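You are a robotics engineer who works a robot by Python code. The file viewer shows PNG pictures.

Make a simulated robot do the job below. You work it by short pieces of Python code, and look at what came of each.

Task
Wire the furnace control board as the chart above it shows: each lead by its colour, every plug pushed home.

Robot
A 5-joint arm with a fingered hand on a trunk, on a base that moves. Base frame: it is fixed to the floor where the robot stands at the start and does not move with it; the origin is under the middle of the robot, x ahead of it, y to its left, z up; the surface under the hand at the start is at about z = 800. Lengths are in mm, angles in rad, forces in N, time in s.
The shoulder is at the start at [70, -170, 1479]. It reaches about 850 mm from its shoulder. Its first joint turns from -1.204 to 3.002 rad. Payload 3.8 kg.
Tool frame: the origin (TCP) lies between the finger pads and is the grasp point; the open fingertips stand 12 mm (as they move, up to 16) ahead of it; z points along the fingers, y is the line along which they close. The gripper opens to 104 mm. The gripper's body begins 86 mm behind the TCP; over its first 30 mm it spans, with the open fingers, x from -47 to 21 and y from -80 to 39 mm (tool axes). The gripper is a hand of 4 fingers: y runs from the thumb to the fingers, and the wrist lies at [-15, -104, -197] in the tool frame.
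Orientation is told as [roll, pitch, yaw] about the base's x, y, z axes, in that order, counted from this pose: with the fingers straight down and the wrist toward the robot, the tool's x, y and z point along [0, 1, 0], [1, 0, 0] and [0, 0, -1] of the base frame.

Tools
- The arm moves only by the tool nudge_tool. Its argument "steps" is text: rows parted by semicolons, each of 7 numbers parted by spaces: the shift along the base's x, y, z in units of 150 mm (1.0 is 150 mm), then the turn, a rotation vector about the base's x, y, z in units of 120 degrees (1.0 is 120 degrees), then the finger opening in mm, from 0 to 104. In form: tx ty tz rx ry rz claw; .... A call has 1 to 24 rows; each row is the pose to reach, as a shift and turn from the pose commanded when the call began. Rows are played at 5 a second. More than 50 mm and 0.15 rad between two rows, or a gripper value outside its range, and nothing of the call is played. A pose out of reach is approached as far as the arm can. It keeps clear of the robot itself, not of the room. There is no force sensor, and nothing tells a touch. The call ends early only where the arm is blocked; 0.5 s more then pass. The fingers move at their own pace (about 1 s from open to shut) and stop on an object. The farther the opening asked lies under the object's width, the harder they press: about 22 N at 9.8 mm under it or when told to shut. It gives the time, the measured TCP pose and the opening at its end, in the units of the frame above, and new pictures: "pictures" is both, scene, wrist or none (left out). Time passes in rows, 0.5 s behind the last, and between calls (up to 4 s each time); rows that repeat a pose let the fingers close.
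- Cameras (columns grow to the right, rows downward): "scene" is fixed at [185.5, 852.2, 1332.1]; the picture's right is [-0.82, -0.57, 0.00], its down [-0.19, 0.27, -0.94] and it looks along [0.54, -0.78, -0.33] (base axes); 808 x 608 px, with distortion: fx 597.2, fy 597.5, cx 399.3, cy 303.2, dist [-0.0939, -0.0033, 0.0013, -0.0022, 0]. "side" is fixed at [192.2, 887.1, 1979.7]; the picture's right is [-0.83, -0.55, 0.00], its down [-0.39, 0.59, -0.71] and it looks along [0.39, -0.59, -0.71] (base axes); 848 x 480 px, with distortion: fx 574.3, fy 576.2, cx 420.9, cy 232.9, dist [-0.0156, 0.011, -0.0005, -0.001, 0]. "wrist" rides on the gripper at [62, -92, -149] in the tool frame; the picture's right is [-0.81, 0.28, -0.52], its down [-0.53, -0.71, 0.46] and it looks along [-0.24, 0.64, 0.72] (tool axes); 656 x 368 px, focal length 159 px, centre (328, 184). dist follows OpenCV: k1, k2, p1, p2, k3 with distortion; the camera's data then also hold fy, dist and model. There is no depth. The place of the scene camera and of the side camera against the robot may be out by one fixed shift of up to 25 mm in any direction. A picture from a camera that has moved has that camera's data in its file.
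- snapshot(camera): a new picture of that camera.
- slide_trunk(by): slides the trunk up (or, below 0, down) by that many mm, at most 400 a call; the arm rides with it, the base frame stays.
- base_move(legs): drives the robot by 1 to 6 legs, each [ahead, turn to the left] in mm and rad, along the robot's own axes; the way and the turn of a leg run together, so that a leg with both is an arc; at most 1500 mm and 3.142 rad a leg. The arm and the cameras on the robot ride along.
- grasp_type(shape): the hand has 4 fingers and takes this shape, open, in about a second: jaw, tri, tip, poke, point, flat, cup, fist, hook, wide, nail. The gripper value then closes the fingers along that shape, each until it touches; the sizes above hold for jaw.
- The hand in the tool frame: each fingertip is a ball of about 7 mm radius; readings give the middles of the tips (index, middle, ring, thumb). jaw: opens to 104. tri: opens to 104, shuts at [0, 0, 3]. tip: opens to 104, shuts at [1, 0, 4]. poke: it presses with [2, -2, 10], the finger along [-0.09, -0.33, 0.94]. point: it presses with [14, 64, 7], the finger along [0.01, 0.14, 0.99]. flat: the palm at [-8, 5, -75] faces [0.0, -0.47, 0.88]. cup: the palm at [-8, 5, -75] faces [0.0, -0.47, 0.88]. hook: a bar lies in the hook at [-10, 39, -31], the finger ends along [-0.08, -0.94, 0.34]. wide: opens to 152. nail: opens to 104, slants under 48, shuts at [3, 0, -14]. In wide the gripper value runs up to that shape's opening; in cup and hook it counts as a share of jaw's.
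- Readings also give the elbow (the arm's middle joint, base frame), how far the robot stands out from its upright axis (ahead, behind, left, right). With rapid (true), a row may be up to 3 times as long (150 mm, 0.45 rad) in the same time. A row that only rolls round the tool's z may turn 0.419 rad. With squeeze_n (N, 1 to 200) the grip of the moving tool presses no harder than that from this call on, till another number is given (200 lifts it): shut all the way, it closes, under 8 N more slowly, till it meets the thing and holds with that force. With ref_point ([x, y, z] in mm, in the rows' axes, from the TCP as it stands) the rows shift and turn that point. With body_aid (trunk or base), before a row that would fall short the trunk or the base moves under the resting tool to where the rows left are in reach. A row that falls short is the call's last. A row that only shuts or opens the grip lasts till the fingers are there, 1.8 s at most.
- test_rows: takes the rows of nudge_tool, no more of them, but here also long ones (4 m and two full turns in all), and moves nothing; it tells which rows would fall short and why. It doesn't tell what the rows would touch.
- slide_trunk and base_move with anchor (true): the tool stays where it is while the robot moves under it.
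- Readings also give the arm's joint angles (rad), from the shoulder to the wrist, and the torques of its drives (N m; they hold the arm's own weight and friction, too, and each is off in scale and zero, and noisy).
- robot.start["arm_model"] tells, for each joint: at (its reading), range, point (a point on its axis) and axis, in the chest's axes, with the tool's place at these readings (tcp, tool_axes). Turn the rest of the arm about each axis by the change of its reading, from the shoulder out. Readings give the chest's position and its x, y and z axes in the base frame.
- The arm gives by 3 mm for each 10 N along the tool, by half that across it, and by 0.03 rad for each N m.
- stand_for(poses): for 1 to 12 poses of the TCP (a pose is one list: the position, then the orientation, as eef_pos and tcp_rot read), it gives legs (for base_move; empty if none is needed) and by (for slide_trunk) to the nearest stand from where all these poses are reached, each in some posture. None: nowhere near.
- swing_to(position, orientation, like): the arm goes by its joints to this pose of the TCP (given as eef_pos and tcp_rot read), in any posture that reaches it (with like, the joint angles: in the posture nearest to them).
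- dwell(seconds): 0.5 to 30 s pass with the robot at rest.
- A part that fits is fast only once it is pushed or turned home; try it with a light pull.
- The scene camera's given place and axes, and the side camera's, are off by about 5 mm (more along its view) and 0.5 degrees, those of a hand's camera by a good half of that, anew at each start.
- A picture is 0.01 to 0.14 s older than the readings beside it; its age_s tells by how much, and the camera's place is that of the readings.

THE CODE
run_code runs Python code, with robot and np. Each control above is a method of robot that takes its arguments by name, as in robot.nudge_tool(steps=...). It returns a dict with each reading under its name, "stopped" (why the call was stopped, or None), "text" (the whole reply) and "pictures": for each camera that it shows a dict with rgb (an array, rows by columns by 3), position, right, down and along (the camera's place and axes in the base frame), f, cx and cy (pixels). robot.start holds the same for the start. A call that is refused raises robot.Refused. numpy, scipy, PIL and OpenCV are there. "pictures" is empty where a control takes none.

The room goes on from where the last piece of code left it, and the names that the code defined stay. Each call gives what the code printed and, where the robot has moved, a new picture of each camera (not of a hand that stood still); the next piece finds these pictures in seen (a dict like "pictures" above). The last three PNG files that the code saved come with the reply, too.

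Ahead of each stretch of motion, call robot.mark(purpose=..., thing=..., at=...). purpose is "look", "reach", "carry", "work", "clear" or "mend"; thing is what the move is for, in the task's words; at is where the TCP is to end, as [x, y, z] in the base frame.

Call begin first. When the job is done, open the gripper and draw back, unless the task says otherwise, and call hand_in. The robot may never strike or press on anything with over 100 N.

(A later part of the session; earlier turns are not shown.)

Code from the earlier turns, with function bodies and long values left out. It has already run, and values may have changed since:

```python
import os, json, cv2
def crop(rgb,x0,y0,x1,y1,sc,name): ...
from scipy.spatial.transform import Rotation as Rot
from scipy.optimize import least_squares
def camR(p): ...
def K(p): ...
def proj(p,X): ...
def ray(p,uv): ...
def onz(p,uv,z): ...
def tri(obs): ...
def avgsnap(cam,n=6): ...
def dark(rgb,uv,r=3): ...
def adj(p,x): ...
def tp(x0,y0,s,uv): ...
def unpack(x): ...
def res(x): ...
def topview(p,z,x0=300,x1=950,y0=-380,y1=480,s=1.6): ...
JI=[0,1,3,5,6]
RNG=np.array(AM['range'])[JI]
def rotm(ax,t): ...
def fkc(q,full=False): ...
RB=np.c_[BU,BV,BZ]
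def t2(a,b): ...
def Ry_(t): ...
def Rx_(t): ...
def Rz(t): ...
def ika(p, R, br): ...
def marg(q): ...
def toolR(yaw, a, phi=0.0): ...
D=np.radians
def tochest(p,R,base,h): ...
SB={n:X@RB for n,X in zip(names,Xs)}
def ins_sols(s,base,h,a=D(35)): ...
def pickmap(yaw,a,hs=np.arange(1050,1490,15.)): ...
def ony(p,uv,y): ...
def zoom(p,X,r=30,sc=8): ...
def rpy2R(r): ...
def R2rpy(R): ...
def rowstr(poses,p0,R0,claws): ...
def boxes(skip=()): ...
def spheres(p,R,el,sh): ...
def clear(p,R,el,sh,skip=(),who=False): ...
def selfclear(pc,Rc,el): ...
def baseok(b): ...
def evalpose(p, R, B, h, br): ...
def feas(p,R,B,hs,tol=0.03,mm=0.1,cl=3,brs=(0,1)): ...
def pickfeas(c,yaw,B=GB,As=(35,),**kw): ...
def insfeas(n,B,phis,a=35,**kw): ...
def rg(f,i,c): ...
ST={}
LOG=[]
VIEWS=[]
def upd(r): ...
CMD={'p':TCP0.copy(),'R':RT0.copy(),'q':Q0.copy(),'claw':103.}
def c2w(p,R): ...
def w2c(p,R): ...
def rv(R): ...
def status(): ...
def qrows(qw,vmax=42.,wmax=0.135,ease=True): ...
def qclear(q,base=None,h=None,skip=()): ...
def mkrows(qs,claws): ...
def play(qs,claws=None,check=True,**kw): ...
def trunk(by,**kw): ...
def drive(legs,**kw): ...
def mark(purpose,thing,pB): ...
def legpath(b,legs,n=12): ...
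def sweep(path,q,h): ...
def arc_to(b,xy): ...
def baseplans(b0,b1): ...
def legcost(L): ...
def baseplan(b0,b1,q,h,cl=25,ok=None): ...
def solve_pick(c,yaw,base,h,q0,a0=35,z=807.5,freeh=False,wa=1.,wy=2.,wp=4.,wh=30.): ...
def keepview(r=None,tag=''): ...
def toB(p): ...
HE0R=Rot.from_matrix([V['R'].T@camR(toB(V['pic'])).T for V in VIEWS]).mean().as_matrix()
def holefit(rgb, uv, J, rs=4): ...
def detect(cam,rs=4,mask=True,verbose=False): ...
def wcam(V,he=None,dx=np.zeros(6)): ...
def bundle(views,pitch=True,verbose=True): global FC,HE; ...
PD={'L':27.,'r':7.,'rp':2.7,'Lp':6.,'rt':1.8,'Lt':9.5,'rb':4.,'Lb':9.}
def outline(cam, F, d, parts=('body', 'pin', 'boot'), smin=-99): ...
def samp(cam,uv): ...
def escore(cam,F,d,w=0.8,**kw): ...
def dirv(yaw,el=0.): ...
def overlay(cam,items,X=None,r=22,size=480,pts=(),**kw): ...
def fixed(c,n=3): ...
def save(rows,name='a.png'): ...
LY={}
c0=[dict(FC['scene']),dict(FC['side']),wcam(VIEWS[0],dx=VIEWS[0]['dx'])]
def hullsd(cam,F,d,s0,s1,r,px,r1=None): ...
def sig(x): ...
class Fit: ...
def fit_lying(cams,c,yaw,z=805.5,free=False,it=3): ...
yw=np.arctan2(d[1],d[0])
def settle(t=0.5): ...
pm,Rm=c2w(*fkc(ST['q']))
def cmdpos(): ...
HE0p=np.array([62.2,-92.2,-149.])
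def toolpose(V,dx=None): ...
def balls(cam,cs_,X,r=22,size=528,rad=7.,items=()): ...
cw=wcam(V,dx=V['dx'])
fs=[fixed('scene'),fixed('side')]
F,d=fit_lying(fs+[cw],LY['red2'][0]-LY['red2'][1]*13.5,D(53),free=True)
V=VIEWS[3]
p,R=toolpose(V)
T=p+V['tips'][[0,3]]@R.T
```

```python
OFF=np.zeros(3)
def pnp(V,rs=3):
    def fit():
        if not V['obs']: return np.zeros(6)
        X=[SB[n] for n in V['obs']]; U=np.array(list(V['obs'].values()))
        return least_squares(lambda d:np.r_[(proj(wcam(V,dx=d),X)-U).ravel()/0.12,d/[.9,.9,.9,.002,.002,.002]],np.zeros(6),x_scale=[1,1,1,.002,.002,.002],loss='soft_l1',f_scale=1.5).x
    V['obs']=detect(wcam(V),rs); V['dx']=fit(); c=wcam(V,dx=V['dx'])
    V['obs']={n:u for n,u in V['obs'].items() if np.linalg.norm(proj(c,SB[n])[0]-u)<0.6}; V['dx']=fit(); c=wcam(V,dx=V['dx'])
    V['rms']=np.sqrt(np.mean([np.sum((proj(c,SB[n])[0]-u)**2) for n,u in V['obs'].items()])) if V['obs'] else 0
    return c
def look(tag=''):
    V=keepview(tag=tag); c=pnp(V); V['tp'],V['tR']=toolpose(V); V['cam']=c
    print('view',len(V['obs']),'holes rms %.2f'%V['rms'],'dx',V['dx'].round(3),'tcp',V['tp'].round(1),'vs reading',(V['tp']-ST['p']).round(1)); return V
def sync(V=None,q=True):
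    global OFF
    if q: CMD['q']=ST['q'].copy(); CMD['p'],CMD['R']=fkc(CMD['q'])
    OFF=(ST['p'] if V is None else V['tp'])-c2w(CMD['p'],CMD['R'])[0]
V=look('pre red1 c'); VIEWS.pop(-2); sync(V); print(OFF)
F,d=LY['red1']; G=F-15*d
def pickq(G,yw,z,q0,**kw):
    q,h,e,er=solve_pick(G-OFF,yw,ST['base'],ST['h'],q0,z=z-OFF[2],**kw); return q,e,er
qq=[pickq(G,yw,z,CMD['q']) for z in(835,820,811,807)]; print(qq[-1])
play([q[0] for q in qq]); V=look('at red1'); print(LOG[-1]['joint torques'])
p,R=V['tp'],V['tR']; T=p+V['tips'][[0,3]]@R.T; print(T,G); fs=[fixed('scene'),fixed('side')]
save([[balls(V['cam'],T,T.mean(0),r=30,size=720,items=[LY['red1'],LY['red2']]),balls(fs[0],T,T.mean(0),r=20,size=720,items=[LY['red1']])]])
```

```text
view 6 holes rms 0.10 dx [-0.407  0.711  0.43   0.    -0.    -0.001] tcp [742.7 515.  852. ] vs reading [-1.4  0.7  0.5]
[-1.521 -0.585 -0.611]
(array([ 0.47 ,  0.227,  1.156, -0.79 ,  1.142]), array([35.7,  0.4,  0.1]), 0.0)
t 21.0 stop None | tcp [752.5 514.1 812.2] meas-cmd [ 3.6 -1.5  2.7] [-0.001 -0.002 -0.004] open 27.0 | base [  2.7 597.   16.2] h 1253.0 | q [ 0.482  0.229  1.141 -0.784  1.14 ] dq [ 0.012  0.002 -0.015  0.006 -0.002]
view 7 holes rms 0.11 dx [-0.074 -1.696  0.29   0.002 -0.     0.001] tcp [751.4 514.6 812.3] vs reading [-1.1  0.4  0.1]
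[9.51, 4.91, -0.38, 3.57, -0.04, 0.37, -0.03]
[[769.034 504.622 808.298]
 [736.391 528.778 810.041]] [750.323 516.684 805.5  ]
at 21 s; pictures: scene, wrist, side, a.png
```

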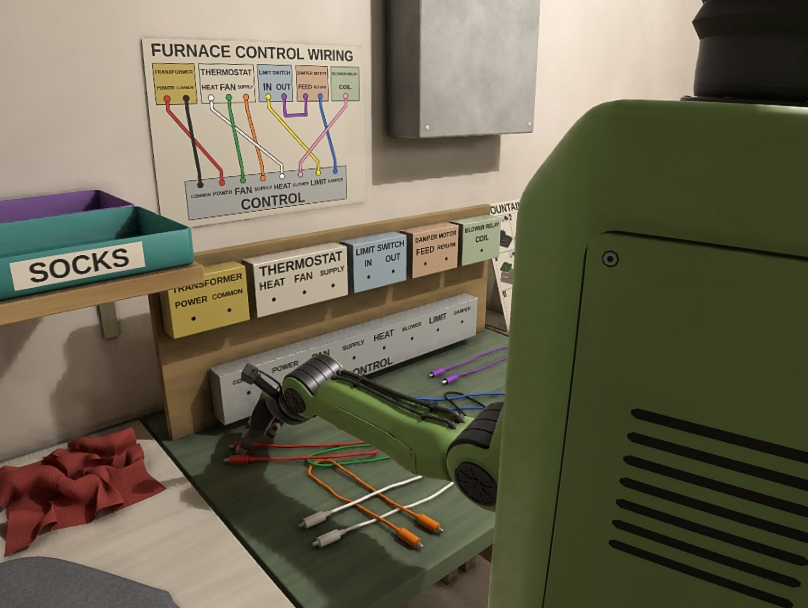

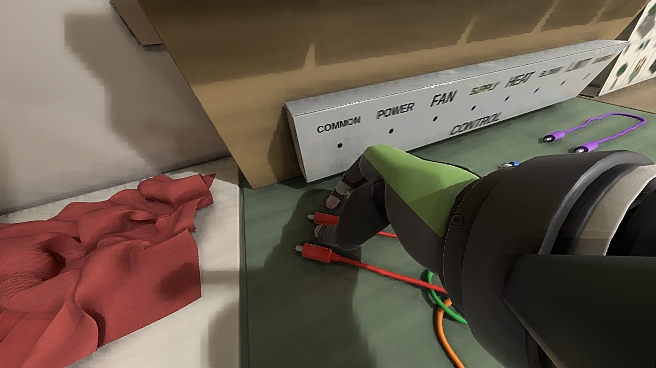

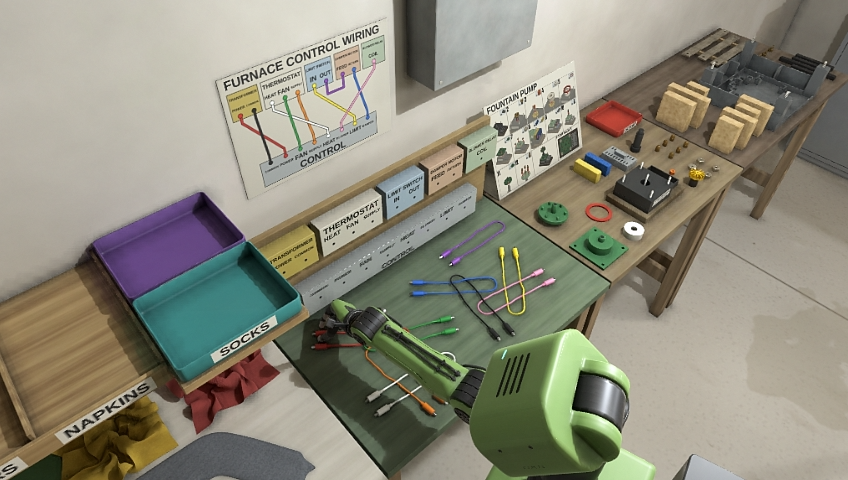

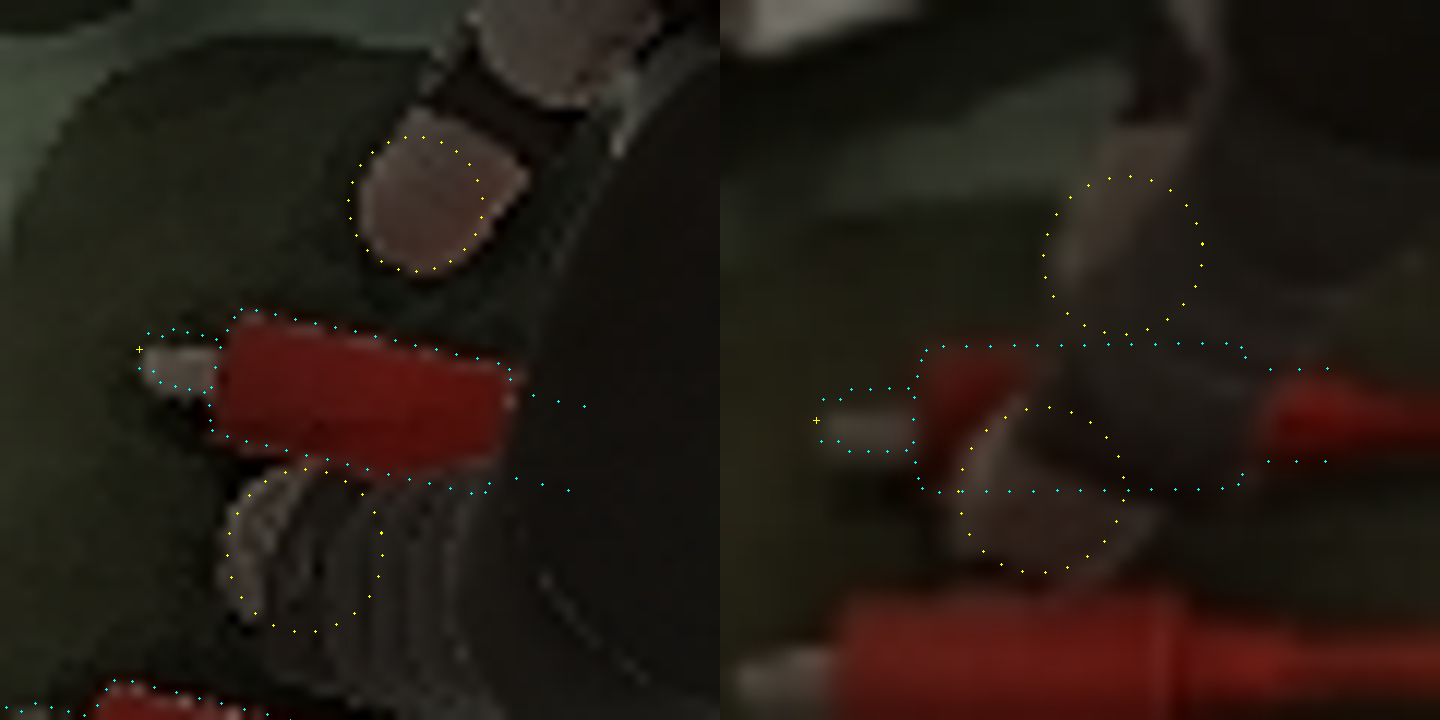

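```python
play([CMD['q']],0); V=look('grip red1'); print(LOG[-1]['joint torques'],ST['tips'][[0,3]])
def showgrip(V,items,fs=None,name='a.png',r=24):
    p,R=V['tp'],V['tR']; T=p+V['tips'][[0,3]]@R.T; fs=fs or [fixed('scene')]
    br=lambda im:np.clip((im/255.)**0.7*255,0,255).astype(np.uint8)
    save([[br(balls(V['cam'],T,T.mean(0),r=r,size=672,items=items))]+[br(balls(f,T,T.mean(0),r=16,size=672,items=items)) for f in fs]],name)
showgrip(V,[LY['red1']])
```

```text
t 21.7 stop None | tcp [752.7 513.4 812.1] meas-cmd [ 3.7 -2.1  2.7] [ 0.001 -0.006 -0.003] open 14.3 | base [  2.8 596.9  16.2] h 1253.0 | q [ 0.482  0.229  1.141 -0.784  1.141] dq [ 0.012  0.002 -0.015  0.006 -0.001]
view 7 holes rms 0.05 dx [ 0.183 -1.741 -0.114  0.001 -0.    -0.   ] tcp [751.7 513.6 812.4] vs reading [-1.   0.1  0.3]
[9.07, 4.33, -0.26, 3.67, 0.0, 0.24, -0.05] [[  0.   14.5   4.8]
 [  0.8 -16.4   2.9]]
at 22 s; pictures: scene, wrist, side, a.png
```

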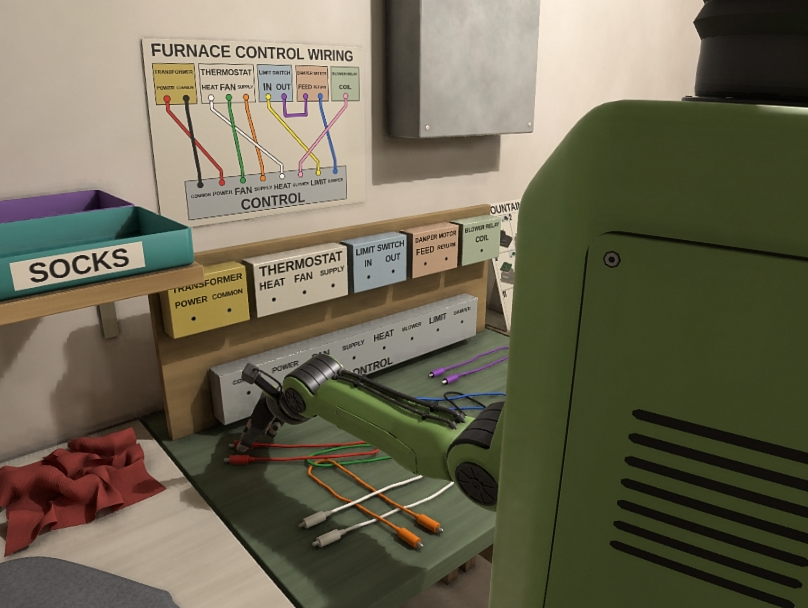

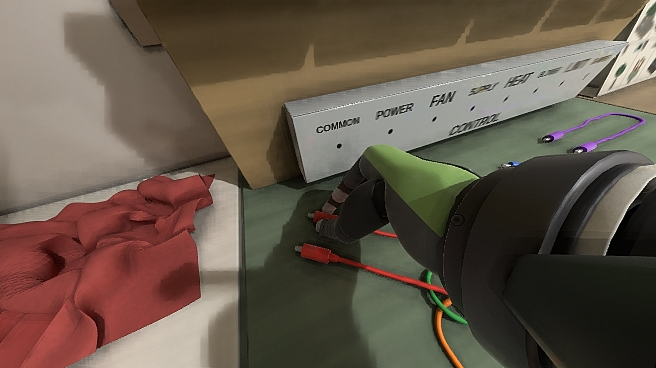

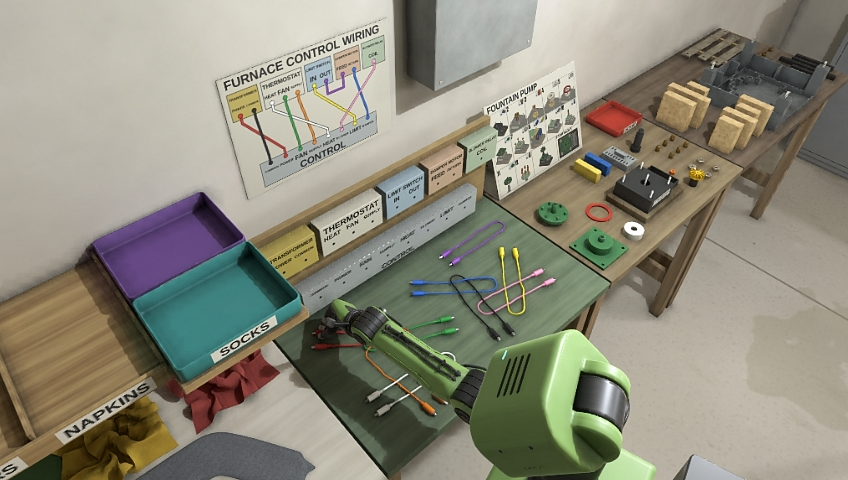

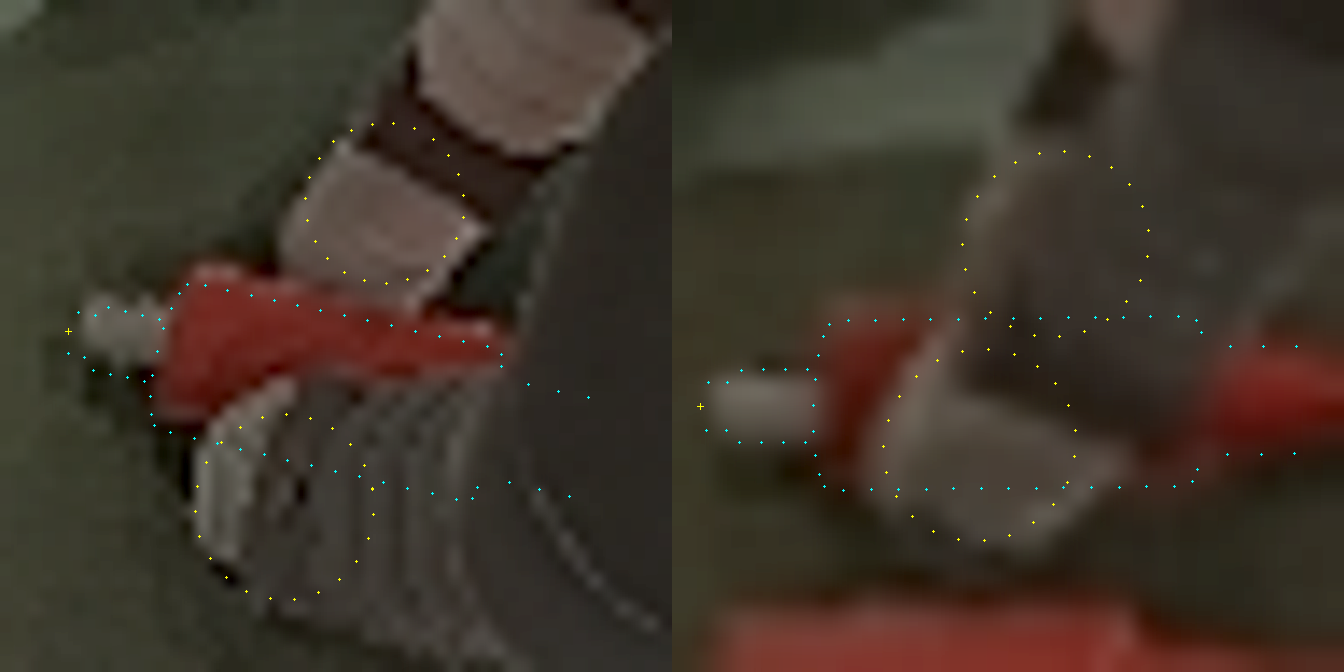

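```python
def segdist(px,a,b):
    e=b-a; t=np.clip((px-a)@e/(e@e+1e-9),0,1); return np.linalg.norm(px-a-t[:,None]*e,axis=1),t
FCAP=[((0.3,-13,3.2),(0,-24,-16),7.8,8.6),((0,-24,-16),(0,-32,-48),8.6,10.5),((0,-32,-48),(0,-30,-80),11,16),((0.5,13,4.2),(3,21,-14),7.5,8.2),((3,21,-14),(8,36,-35),8.2,9)]
def occl(cam,p,R,which=(0,1,2),pad=0.7):
    def ex(px):
        m=np.zeros(len(px),bool)
        for i in which:
            a,b,ra,rb=FCAP[i]; A=p+R@np.array(a,float);B=p+R@np.array(b,float); ua,ub=proj(cam,[A,B]); ds,t=segdist(px,ua,ub)
            za,zb=(A-cam['position'])@cam['along'],(B-cam['position'])@cam['along']
            m|=ds<cam['f']*(ra/za*(1-t)+rb/zb*t)+pad
        return m
    return ex
def axes(d):
    e1=np.cross(d,[0,1,0.]);e1/=np.linalg.norm(e1); return e1,np.cross(e1,d)   # tool frame: in-plane normal, ~y
def fit_hand(V,others,Ft,dt,prior=(3,3,1.2,8,2.5),it=3,yc=None,band=2.4):
    p,R=V['tp'],V['tR']; e1,e2=axes(dt)
    def g(x):
        d=dt+e1*D(x[3])+e2*D(x[4]); d/=np.linalg.norm(d); return Ft+dt*(x[0]-15)+e1*x[1]+e2*x[2]+15*d,d
    W=lambda x:(p+R@g(x)[0],R@g(x)[1]); x=np.zeros(5)
    for i in range(it):
        fs=[Fit(c,*W(x),srange=(-21,99),band=band,excl=occl(c,p,R)) for c in[V['cam']]+others]
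        s=least_squares(lambda x:np.r_[np.concatenate([f.res(*W(x)) for f in fs]),x/np.array(prior)*2],x+1e-3,loss='soft_l1',max_nfev=25); x=s.x
    Ft,dt=g(x); G=Ft-15*dt
    print('in hand: moved',x.round(2),'sd',(2*np.sqrt(np.diag(np.linalg.inv(s.jac.T@s.jac)))).round(2),'| grip pt',G.round(1),'tilt %.1f skew %.1f'%(np.degrees(np.arctan2(dt[2],dt[0])),np.degrees(np.arcsin(dt[1]))))
    return Ft,dt
def solve_ins(Fw,Ft,dt,q0,base=None,h=None,dw=np.array([1.,0,0]),off=None):
    if base is None: Rb,o=ST['Rch'],ST['och']+(OFF if off is None else off)
    else: Rb,o=Rz(base[2]),np.array([base[0],base[1],h])
    def f(q):
        p,R=fkc(q); return np.r_[o+Rb@(p+R@Ft)-Fw,(Rb@R@dt-dw)*150]
    s=least_squares(f,np.clip(q0,RNG[:,0]+.02,RNG[:,1]-.02),bounds=(RNG[:,0]+.01,RNG[:,1]-.01)); R=Rb@fkc(s.x)[1]
    return s.x,round(float(np.degrees(np.arctan2(-R[2,1],-R[1,1]))),1),round(float(np.linalg.norm(s.fun)),2)
sc_=fixed('scene'); p,R=V['tp'],V['tR']; F,d=LY['red1']; F=F+1.7*np.array([d[1],-d[0],0])
Ft,dt=fit_hand(V,[sc_],R.T@(F-p),R.T@d); print(p+R@Ft,R@dt); showgrip(V,[(p+R@Ft,R@dt)],[sc_])
OFF=np.array([0.5,-1.3,0.])
S=SB['C_POWER']; qi,ph,er=solve_ins(S-[22,0,0],Ft,dt,[0.6,0.3,1.2,-1.3,1.9]); print(qi,ph,er,qclear(qi))
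qh,ph,er=solve_ins(S,Ft,dt,qi); print(qh,ph,er,qclear(qh))
ql=[pickq(G,yw,z,CMD['q'])[0] for z in(815,840)]
qm,ph,er=solve_ins(S+[-45,45,8],Ft,dt,qi,dw=dirv(D(22)))
qs=np.vstack([ql[0],qrows([ql[0],ql[1],qm,qi],vmax=30,wmax=0.11)]); print(len(qs),[qclear(q)[0][0] for q in qs])
print(np.array([c2w(*fkc(q))[0]+c2w(*fkc(q))[1]@(Ft+10*dt) for q in qs]).round().tolist())
```

```text
in hand: moved [-0.14 -0.47 -0.04 -0.45 -0.35] sd [0.53 1.31 0.77 3.84 2.12] | grip pt [-2.6 -1.3  6.1] tilt 35.3 skew -0.1
[760.703 527.432 806.093] [0.611 0.792 0.008]
[ 0.642  0.367  1.126 -1.339  2.036] 27.6 0.0 ((36.1, 0, 'ctrl'), 175)
[ 0.732  0.359  0.965 -1.262  2.016] 28.6 0.0 ((14.1, 0, 'ctrl'), 179)
13 [21.8, 23.1, 28.5, 34.1, 38.7, 42.7, 45.5, 46.3, 43.2, 39.5, 37.3, 36.3, 36.1]
[[763.0, 538.0, 811.0], [764.0, 539.0, 829.0], [759.0, 526.0, 838.0], [756.0, 510.0, 841.0], [755.0, 495.0, 845.0], [756.0, 482.0, 850.0], [759.0, 469.0, 857.0], [764.0, 457.0, 866.0], [772.0, 448.0, 878.0], [780.0, 436.0, 879.0], [785.0, 423.0, 875.0], [789.0, 410.0, 867.0], [791.0, 405.0, 863.0]]
at 22 s; pictures: a.png
```

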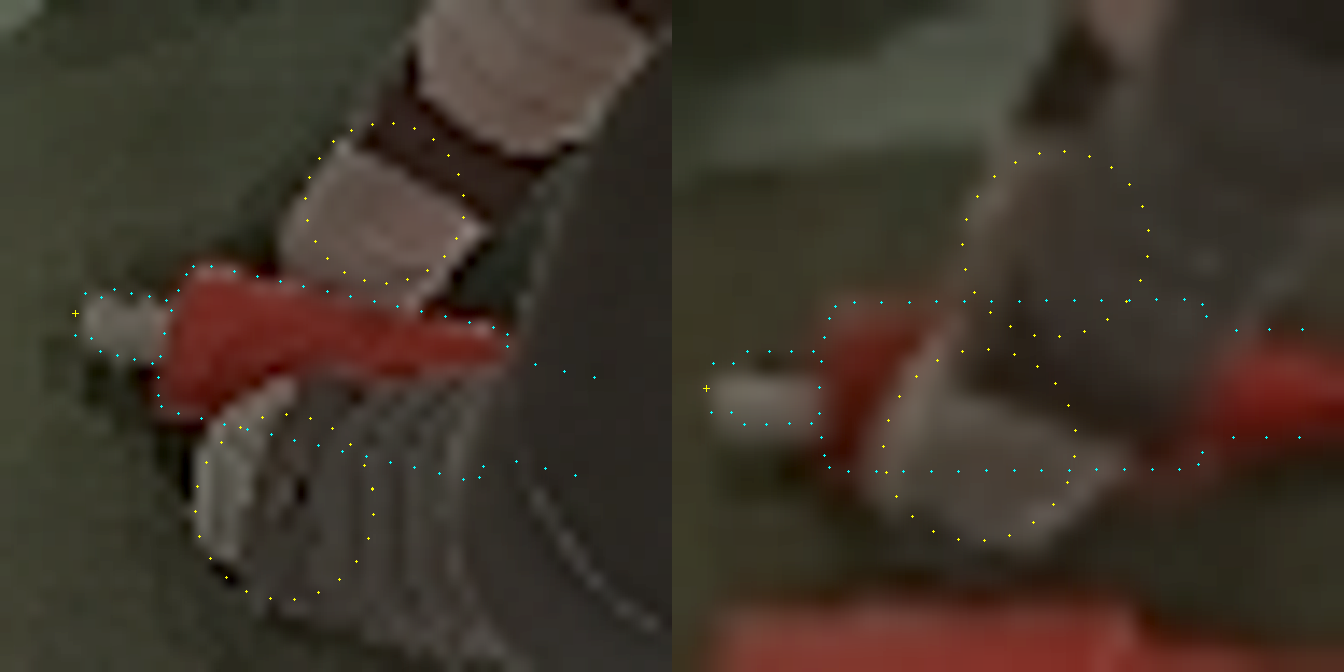

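```python
def fit_dims(cams,c,yaw):
    def g(x):
        PD['r']=6.5+x[4];PD['L']=27+x[5]; d=dirv(yaw+x[2]/15); return np.array([c[0]+x[0],c[1]+x[1],805.5+x[3]])+d*PD['L']/2,d
    x=np.zeros(6)
    for i in range(3):
        fs=[Fit(cm,*g(x)) for cm in cams]
        x=least_squares(lambda x:np.r_[np.concatenate([f.res(*g(x)) for f in fs]),x*0.15],x+1e-3,loss='soft_l1',max_nfev=25).x
    return (x+[0,0,0,805.5,6.5,27]).round(2)
w4=wcam(VIEWS[4],dx=VIEWS[4]['dx']); w5=VIEWS[5]['cam']
print(fit_dims([V['cam'],w5,FC['scene'],FC['side']],(720,540.3),D(53)))
print(fit_dims([w4,FC['scene'],FC['side']],(530,527.6),D(85)))
print(fit_dims([w4,FC['scene'],FC['side']],(428.5,417.6),D(-175)))
print(fit_dims(c0,(525,-41.7),D(-102)))
print(fit_dims(c0,(577.6,256.8),D(-120)))
PD.update(r=6.5,L=27.)
mark('carry','red lead plug to CONTROL POWER',S-[37,0,0]); play(qs); V=look('pre C_POWER')
sc_=fixed('scene'); sd_=fixed('side'); p,R=V['tp'],V['tR']
Ft,dt=fit_hand(V,[sc_],Ft,dt); print(p+R@Ft-S,R@dt); showgrip(V,[(p+R@Ft,R@dt)],[sc_])
```

```text
[ -0.99   0.08  -0.12 805.75   6.81  28.07]
[ -0.22  -0.51  -0.04 805.41   6.11  28.24]
[  1.95   1.98   0.97 802.86   9.13  33.12]
[  0.45   2.38   0.26 805.33   6.43  26.33]
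[  2.39   3.19   1.55 804.2    7.09  32.09]
t 25.1 stop None | tcp [768.4 398.5 867.6] meas-cmd [ 4.2 -1.8 -2.1] [0.002 0.    0.   ] open 6.3 | base [  3.  596.3  16.2] h 1254.6 | q [ 0.653  0.368  1.101 -1.325  2.033] dq [ 0.011  0.001 -0.025  0.014 -0.003]
view 7 holes rms 0.14 dx [-0.702 -1.113 -0.291 -0.    -0.001  0.   ] tcp [767.4 398.2 867.1] vs reading [-1.  -0.3 -0.5]
in hand: moved [ 0.72  0.56 -0.44 -1.68  5.59] sd [0.34 0.86 0.68 3.87 2.84] | grip pt [-2.3 -1.8  6.9] tilt 33.6 skew 5.5
[-18.743  -2.055  -2.032] [ 0.995 -0.097 -0.019]
at 26 s; pictures: scene, wrist, side, a.png
```

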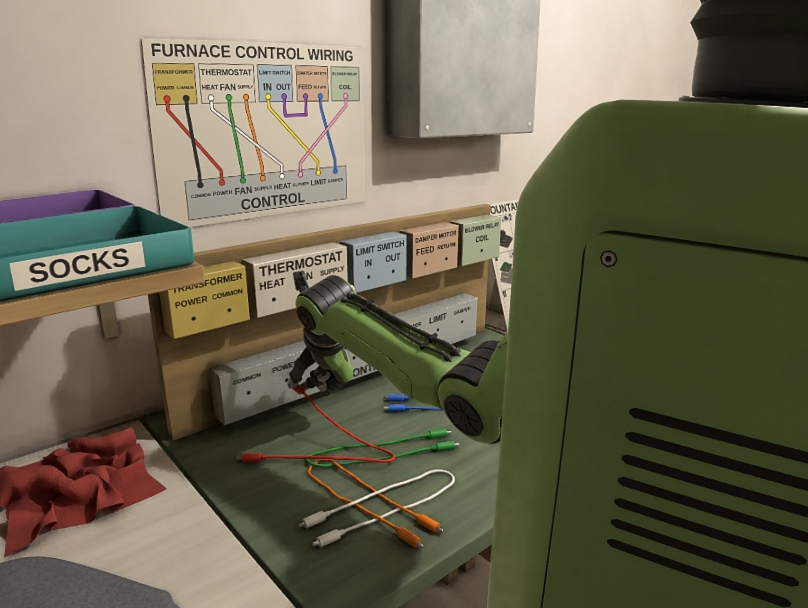

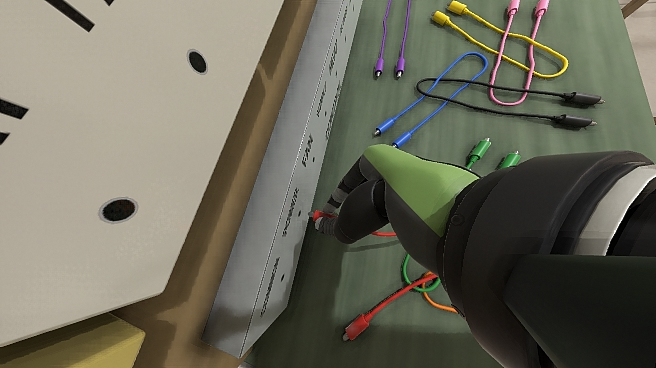

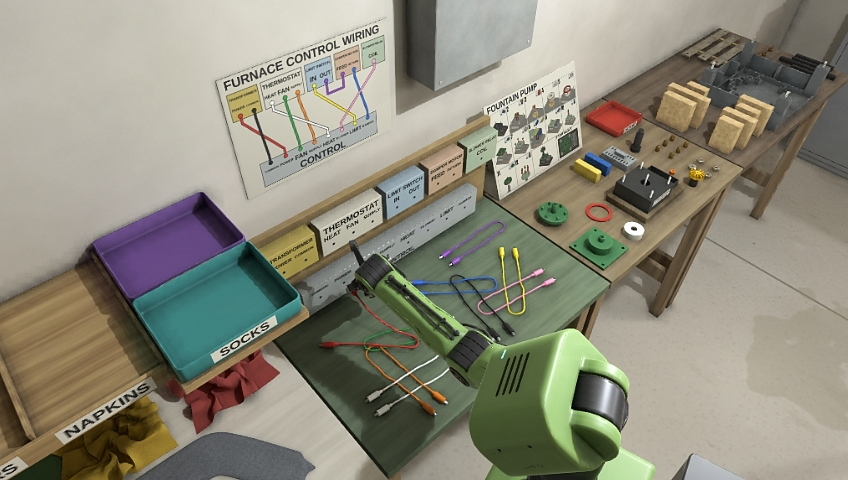

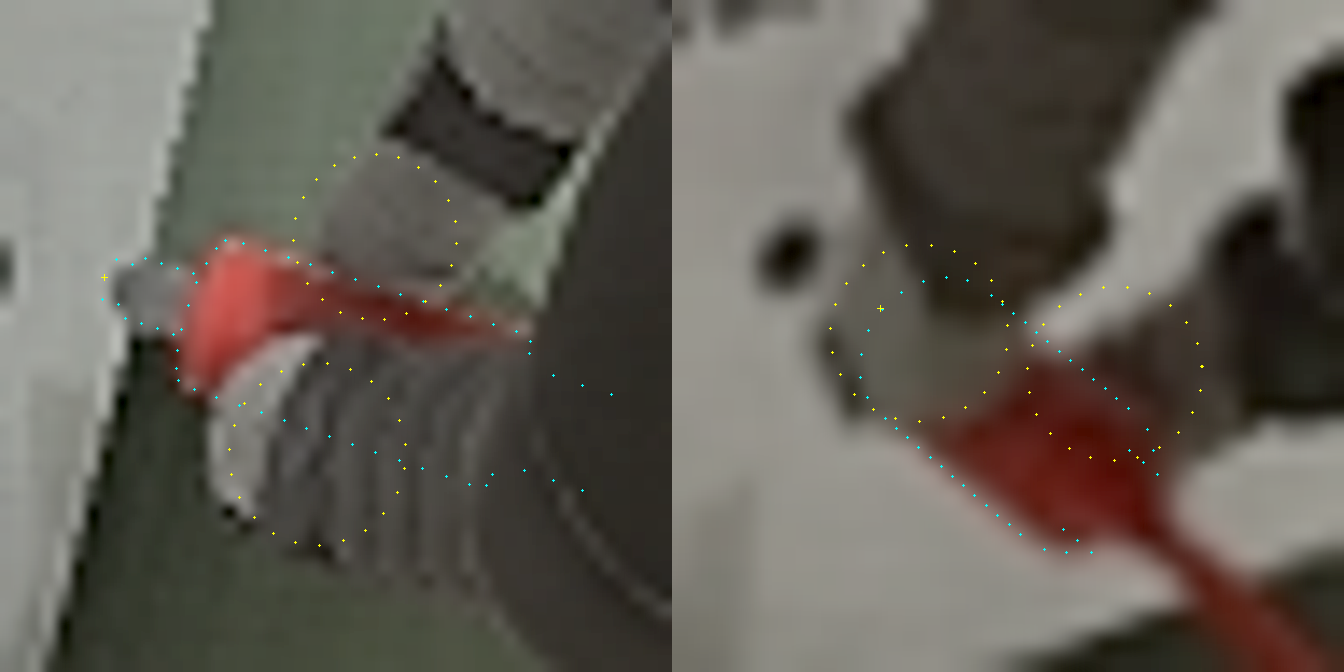

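```python
def gam(im,g=0.7): return np.clip((im/255.)**g*255,0,255).astype(np.uint8)
def raw(cam,X,r=20,size=600,items=(),pts=(),g=0.75):
    c=dict(cam); c['rgb']=gam(cam['rgb'],g); return overlay(c,list(items),X=X,r=r,size=size,pts=pts)
V2=look('pre C_POWER b'); print(ST['tips'][[0,3]])
Fw=p+R@Ft
save([[raw(V2['cam'],Fw,r=24,size=500),raw(sc_,Fw-[12,0,0],r=18,size=500),raw(sd_,Fw-[12,0,0],r=14,size=500)]])
crop(V2['cam']['rgb'],80,30,240,240,5,'b.png')
for n in('TH_HEAT','TH_FAN'):
    uv=proj(V2['cam'],[SB[n],SB[n]+[0,1,0],SB[n]+[0,0,1]]); print(n,uv[0],holefit(V2['cam']['rgb'],uv[0],(uv[1:]-uv[0]).T,4))
print(V2['obs'].keys())
```

```text
view 7 holes rms 0.14 dx [-0.733 -1.102 -0.276 -0.    -0.001  0.   ] tcp [767.4 398.2 867.1] vs reading [-1.  -0.3 -0.5]
[[  2.2   7.8   4.2]
 [  1.4 -13.2   3. ]]
TH_HEAT [118.521 209.774] (array([118.277, 209.81 ]), np.float64(0.8739410033274062), np.float64(0.0829130249831692), np.float64(3.2137278113391954), np.float64(155.28270635580162))
TH_FAN [197.05   61.634] (array([197.107,  61.662]), np.float64(0.8589811563030685), np.float64(0.08606213092194208), np.float64(3.219700752002466), np.float64(162.24056789024883))
dict_keys(['TH_HEAT', 'TH_FAN', 'C_COMMON', 'C_POWER', 'C_FAN', 'C_SUPPLY', 'C_HEAT'])
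at 26 s; pictures: a.png, b.png
```

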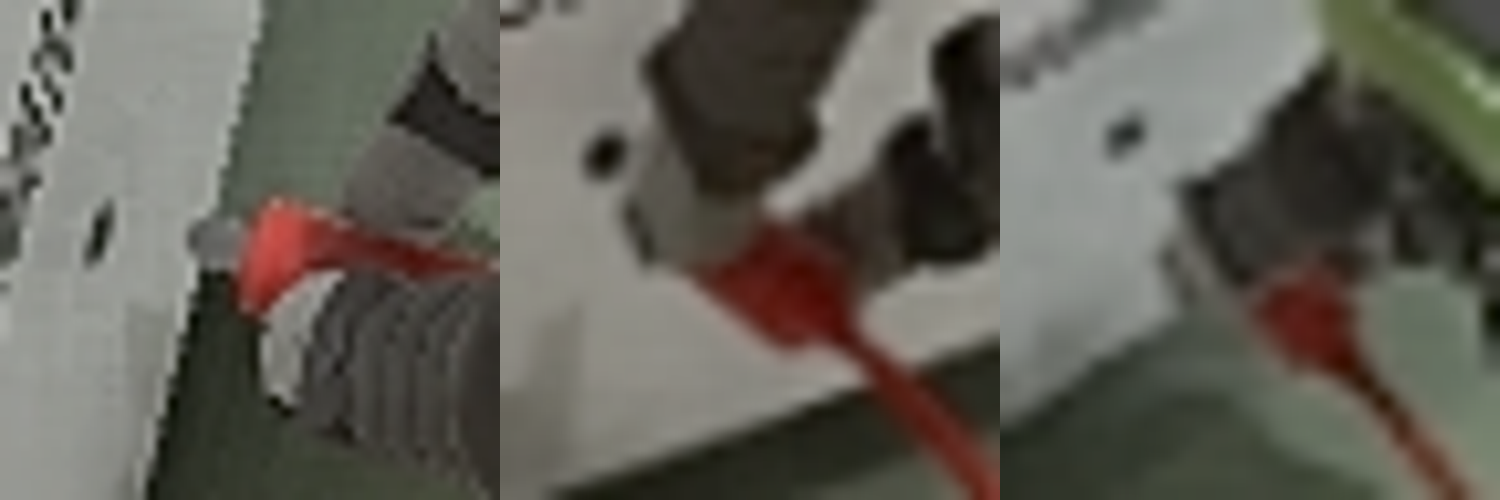

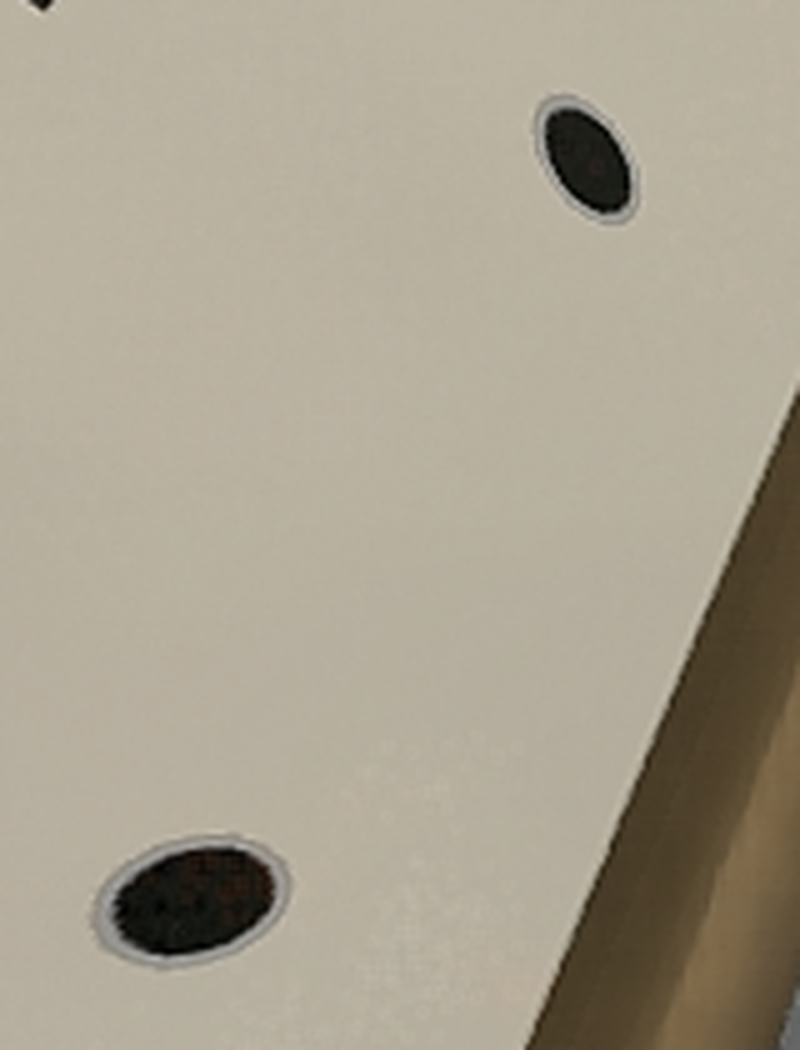

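```python
PD.update(r=6.8,L=28.,rp=2.8)
V=V2; p,R=V['tp'],V['tR']
Ft,dt=fit_hand(V,[sc_,sd_],Ft,dt,prior=(3,3,2,8,4)); Fw,dw=p+R@Ft,R@dt; print(Fw-S,dw,Fw+10*dw-S)
def chroma(cam,col):
    I=cam['rgb'].astype(float)+12; c=I/I.sum(2,keepdims=True)-1/3; k=np.array(col,float)+12;k=k/k.sum()-1/3
    m=np.clip(c@k/(k@k),0,1); o=dict(cam); o['rgb']=np.repeat((m*255).astype(np.uint8)[...,None],3,2); return o
it=[(Fw,dw)]
save([[raw(V['cam'],Fw-6*dw,r=17,size=544,items=it,pts=[S]),raw(sc_,Fw-12*dw,r=13,size=544,items=it,pts=[S]),raw(sd_,Fw-12*dw,r=9,size=544,items=it,pts=[S])],
[raw(chroma(c,(150,35,30)),X,r=rr,size=544,items=it,g=1) for c,X,rr in((V['cam'],Fw-6*dw,17),(sc_,Fw-12*dw,13),(sd_,Fw-12*dw,9))]])
```

```text
in hand: moved [-0.45 -0.48 -0.48  2.56  2.44] sd [0.33 0.7  0.61 4.04 2.89] | grip pt [-2.4 -2.3  6.3] tilt 36.2 skew 7.9
[-19.259  -2.061  -2.248] [ 0.99  -0.113 -0.078] [-9.354 -3.195 -3.026]
at 26 s; pictures: a.png
```

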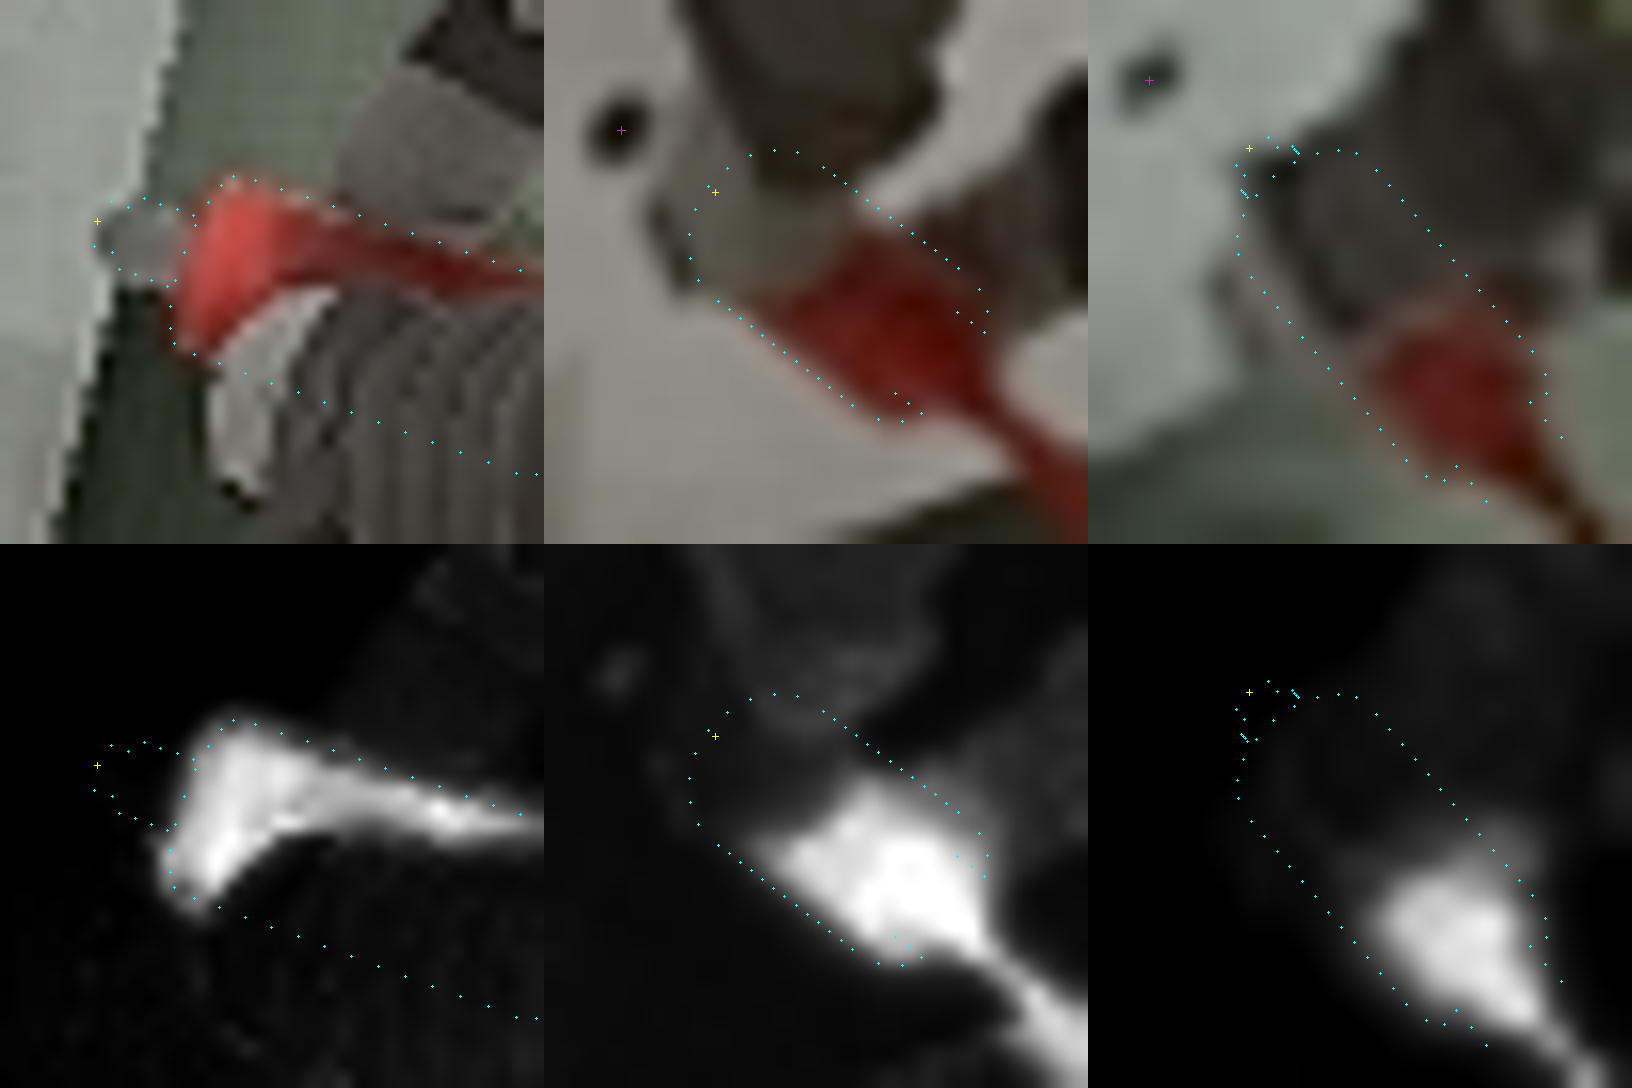

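```python
def setplug(V,tip,dw):
    dw=np.array(dw,float);dw/=np.linalg.norm(dw); return V['tR'].T@(np.array(tip)-10*dw-V['tp']),V['tR'].T@dw
Ft,dt=setplug(V,S+[-9.3,-2.6,-2.6],[1,-0.085,-0.04]); print(Ft-15*dt,dt)
def relsolve(V,Ft,dt,Fw,dw=(1.,0,0),q0=None):
    # rows relative to the tracked command: carries the measured (vision) offset of position and turn along
    pc,Rc=c2w(CMD['p'],CMD['R']); dp=V['tp']-pc; dR=V['tR']@Rc.T; dw=np.array(dw,float); dw/=np.linalg.norm(dw)
    def f(q):
        p,R=c2w(*fkc(q)); R=dR@R; return np.r_[p+dp+R@Ft-Fw,(R@dt-dw)*150]
    s=least_squares(f,CMD['q'] if q0 is None else q0); assert s.cost<0.05 and marg(s.x)>0.01,(s.cost,s.x); return s.x
print('cmd',cmdpos(),'tracked',c2w(CMD['p'],CMD['R'])[0])
q1_=relsolve(V,Ft,dt,S-[16,0,0]); q2_=relsolve(V,Ft,dt,S-[13,0,0]); print(q2_-CMD['q'],qclear(q2_))
mark('work','red lead plug into CONTROL POWER',S-[15,0,0])
play([(CMD['q']+q1_)/2,q1_,q2_]); V=look('near C_POWER'); print('cmd',cmdpos(),'tracked',c2w(CMD['p'],CMD['R'])[0])
def show3(V,Ft,dt,S,name='a.png',fs=None,second=False,col=None):
    Fw,dw=V['tp']+V['tR']@Ft,V['tR']@dt; fs=fs or [fixed('scene'),fixed('side')]; print('pin tip - hole',(Fw+10*dw-S).round(2),'dir',dw.round(3),'tips',ST['tips'][[0,3]].tolist(),'torque',np.array(LOG[-1]['joint torques'])[JI])
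    L=((V['cam'],Fw-3*dw,19),(fs[0],Fw-10*dw,14),(fs[1],Fw-10*dw,10)); rows=[[raw(c,X,r=rr,size=480,items=[(Fw,dw)],pts=[S]) for c,X,rr in L]]
    if second: rows.append([raw(c,X,r=rr,size=480) for c,X,rr in L])
    save(rows,name); return fs
fs=show3(V,Ft,dt,S,second=True)
```

```text
[-2.664 -1.932  6.605] [0.815 0.094 0.572]
cmd [767.865 398.364 867.833] tracked [764.272 400.226 869.724]
[-0.011  0.005  0.003  0.066 -0.081] ((27.2, 0, 'ctrl'), 175)
t 27.2 stop None | tcp [774.8 398.8 869.8] meas-cmd [ 3.8 -2.2 -1.4] [ 0.003  0.003 -0.002] open 5.5 | base [  3.4 596.5  16.2] h 1254.6 | q [ 0.644  0.372  1.103 -1.262  1.953] dq [ 0.013 -0.001 -0.025  0.01  -0.002]
view 7 holes rms 0.14 dx [-1.109 -1.878  1.101 -0.001 -0.002 -0.001] tcp [773.4 398.6 868.9] vs reading [-1.4 -0.2 -0.9]
cmd [774.171 399.697 869.473] tracked [770.998 400.954 871.244]
pin tip - hole [-3.45 -0.23 -0.01] dir [ 1.    -0.004 -0.004] tips [[1.2, 8.7, 4.8], [1.3, -12.4, 2.7]] torque [12.21  6.12  4.67  0.63 -0.02]
at 27 s; pictures: scene, wrist, side, a.png
```

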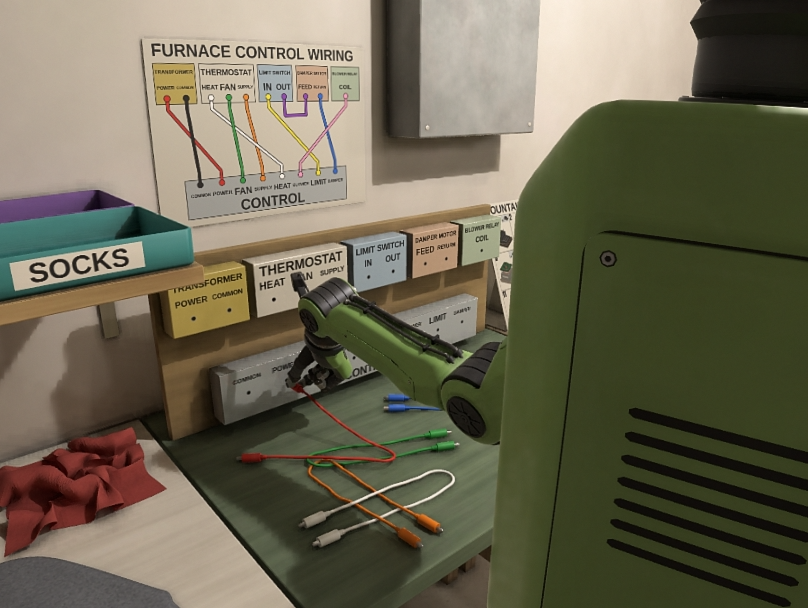

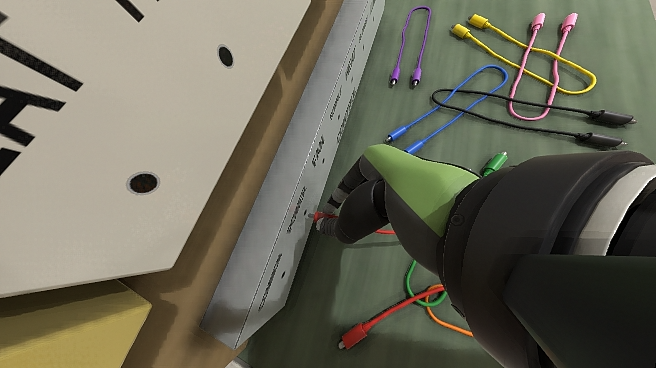

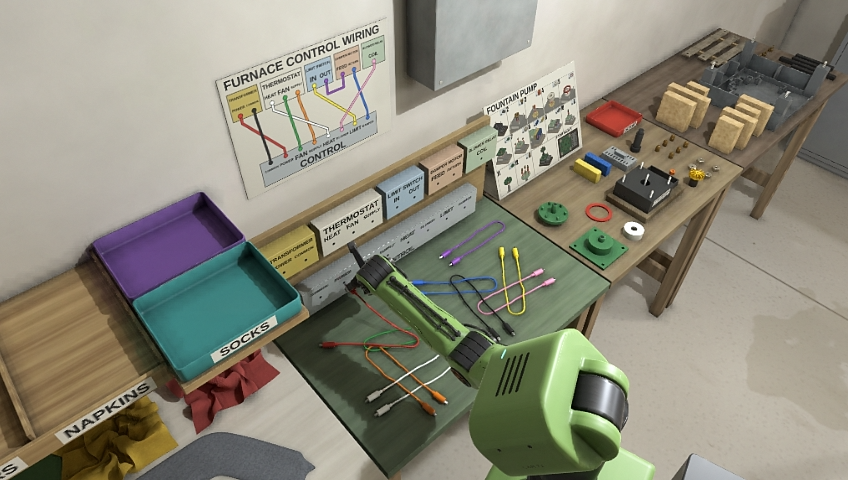

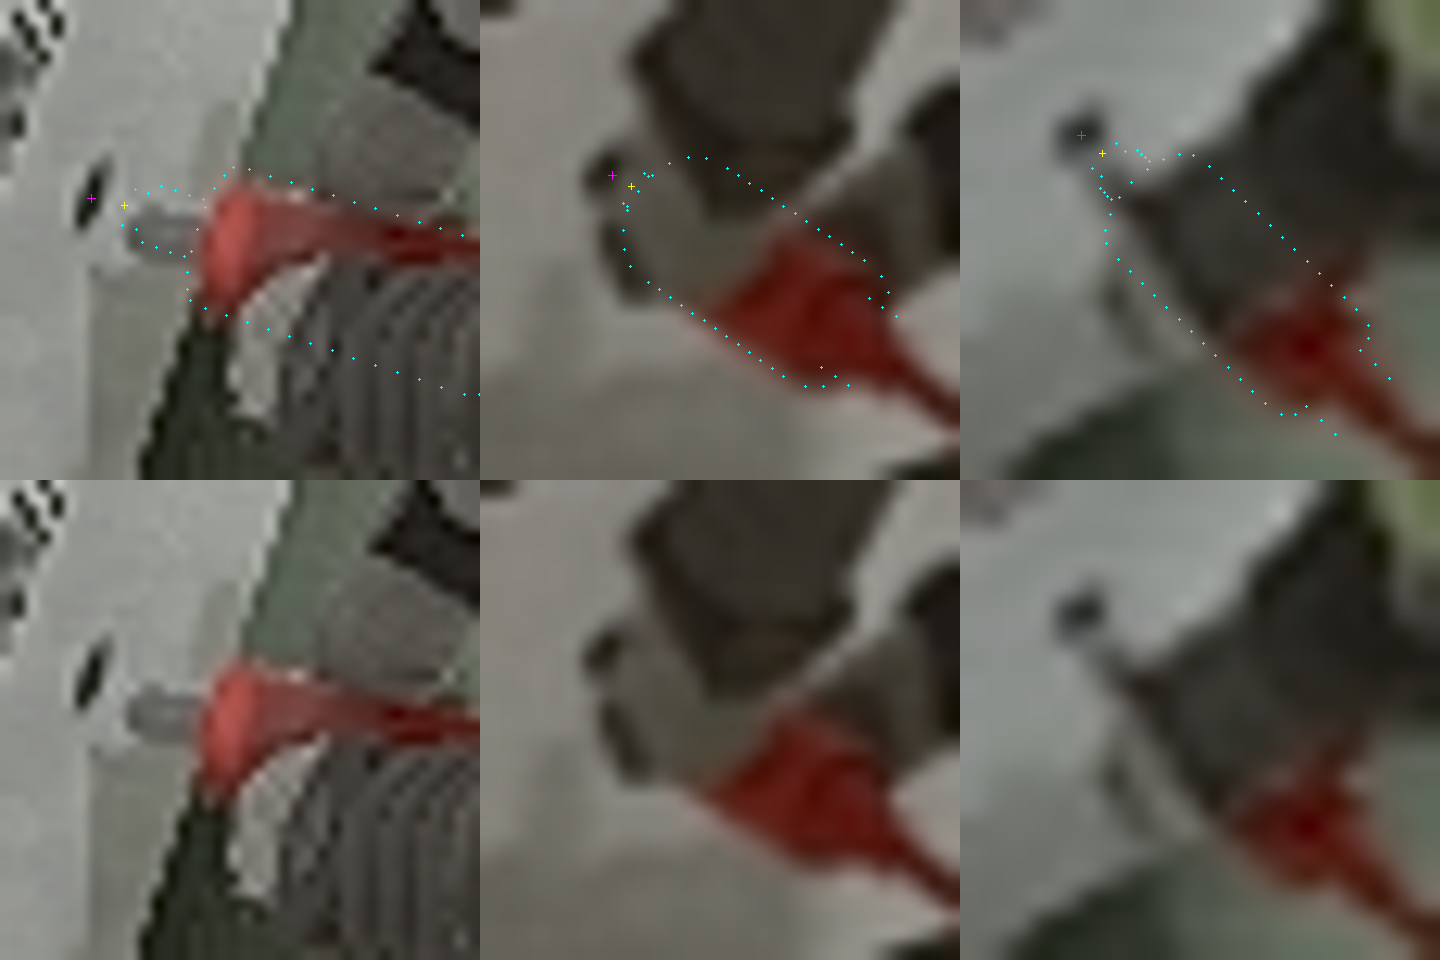

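```python
V=look('near C_POWER b'); fs=[fixed('scene'),fixed('side')]
PD.update(r=6.6,L=28.)
Ft,dt=fit_hand(V,fs,Ft,dt,prior=(3,3,2,8,6),it=4)
fs=show3(V,Ft,dt,S,fs=fs,second=True)
```

```text
view 7 holes rms 0.16 dx [-1.124 -1.882  1.111 -0.001 -0.002 -0.001] tcp [773.3 398.6 868.9] vs reading [-1.4 -0.2 -0.9]
in hand: moved [-0.62  0.17 -0.23 -4.31 -6.14] sd [0.42 0.71 0.65 4.76 3.4 ] | grip pt [-3.3 -2.2  6.4] tilt 30.8 skew -0.7
pin tip - hole [-4.27  1.66  2.77] dir [0.992 0.06  0.109] tips [[1.2, 8.7, 4.8], [1.3, -12.4, 2.7]] torque [12.21  6.12  4.67  0.63 -0.02]
at 27 s; pictures: a.png
```

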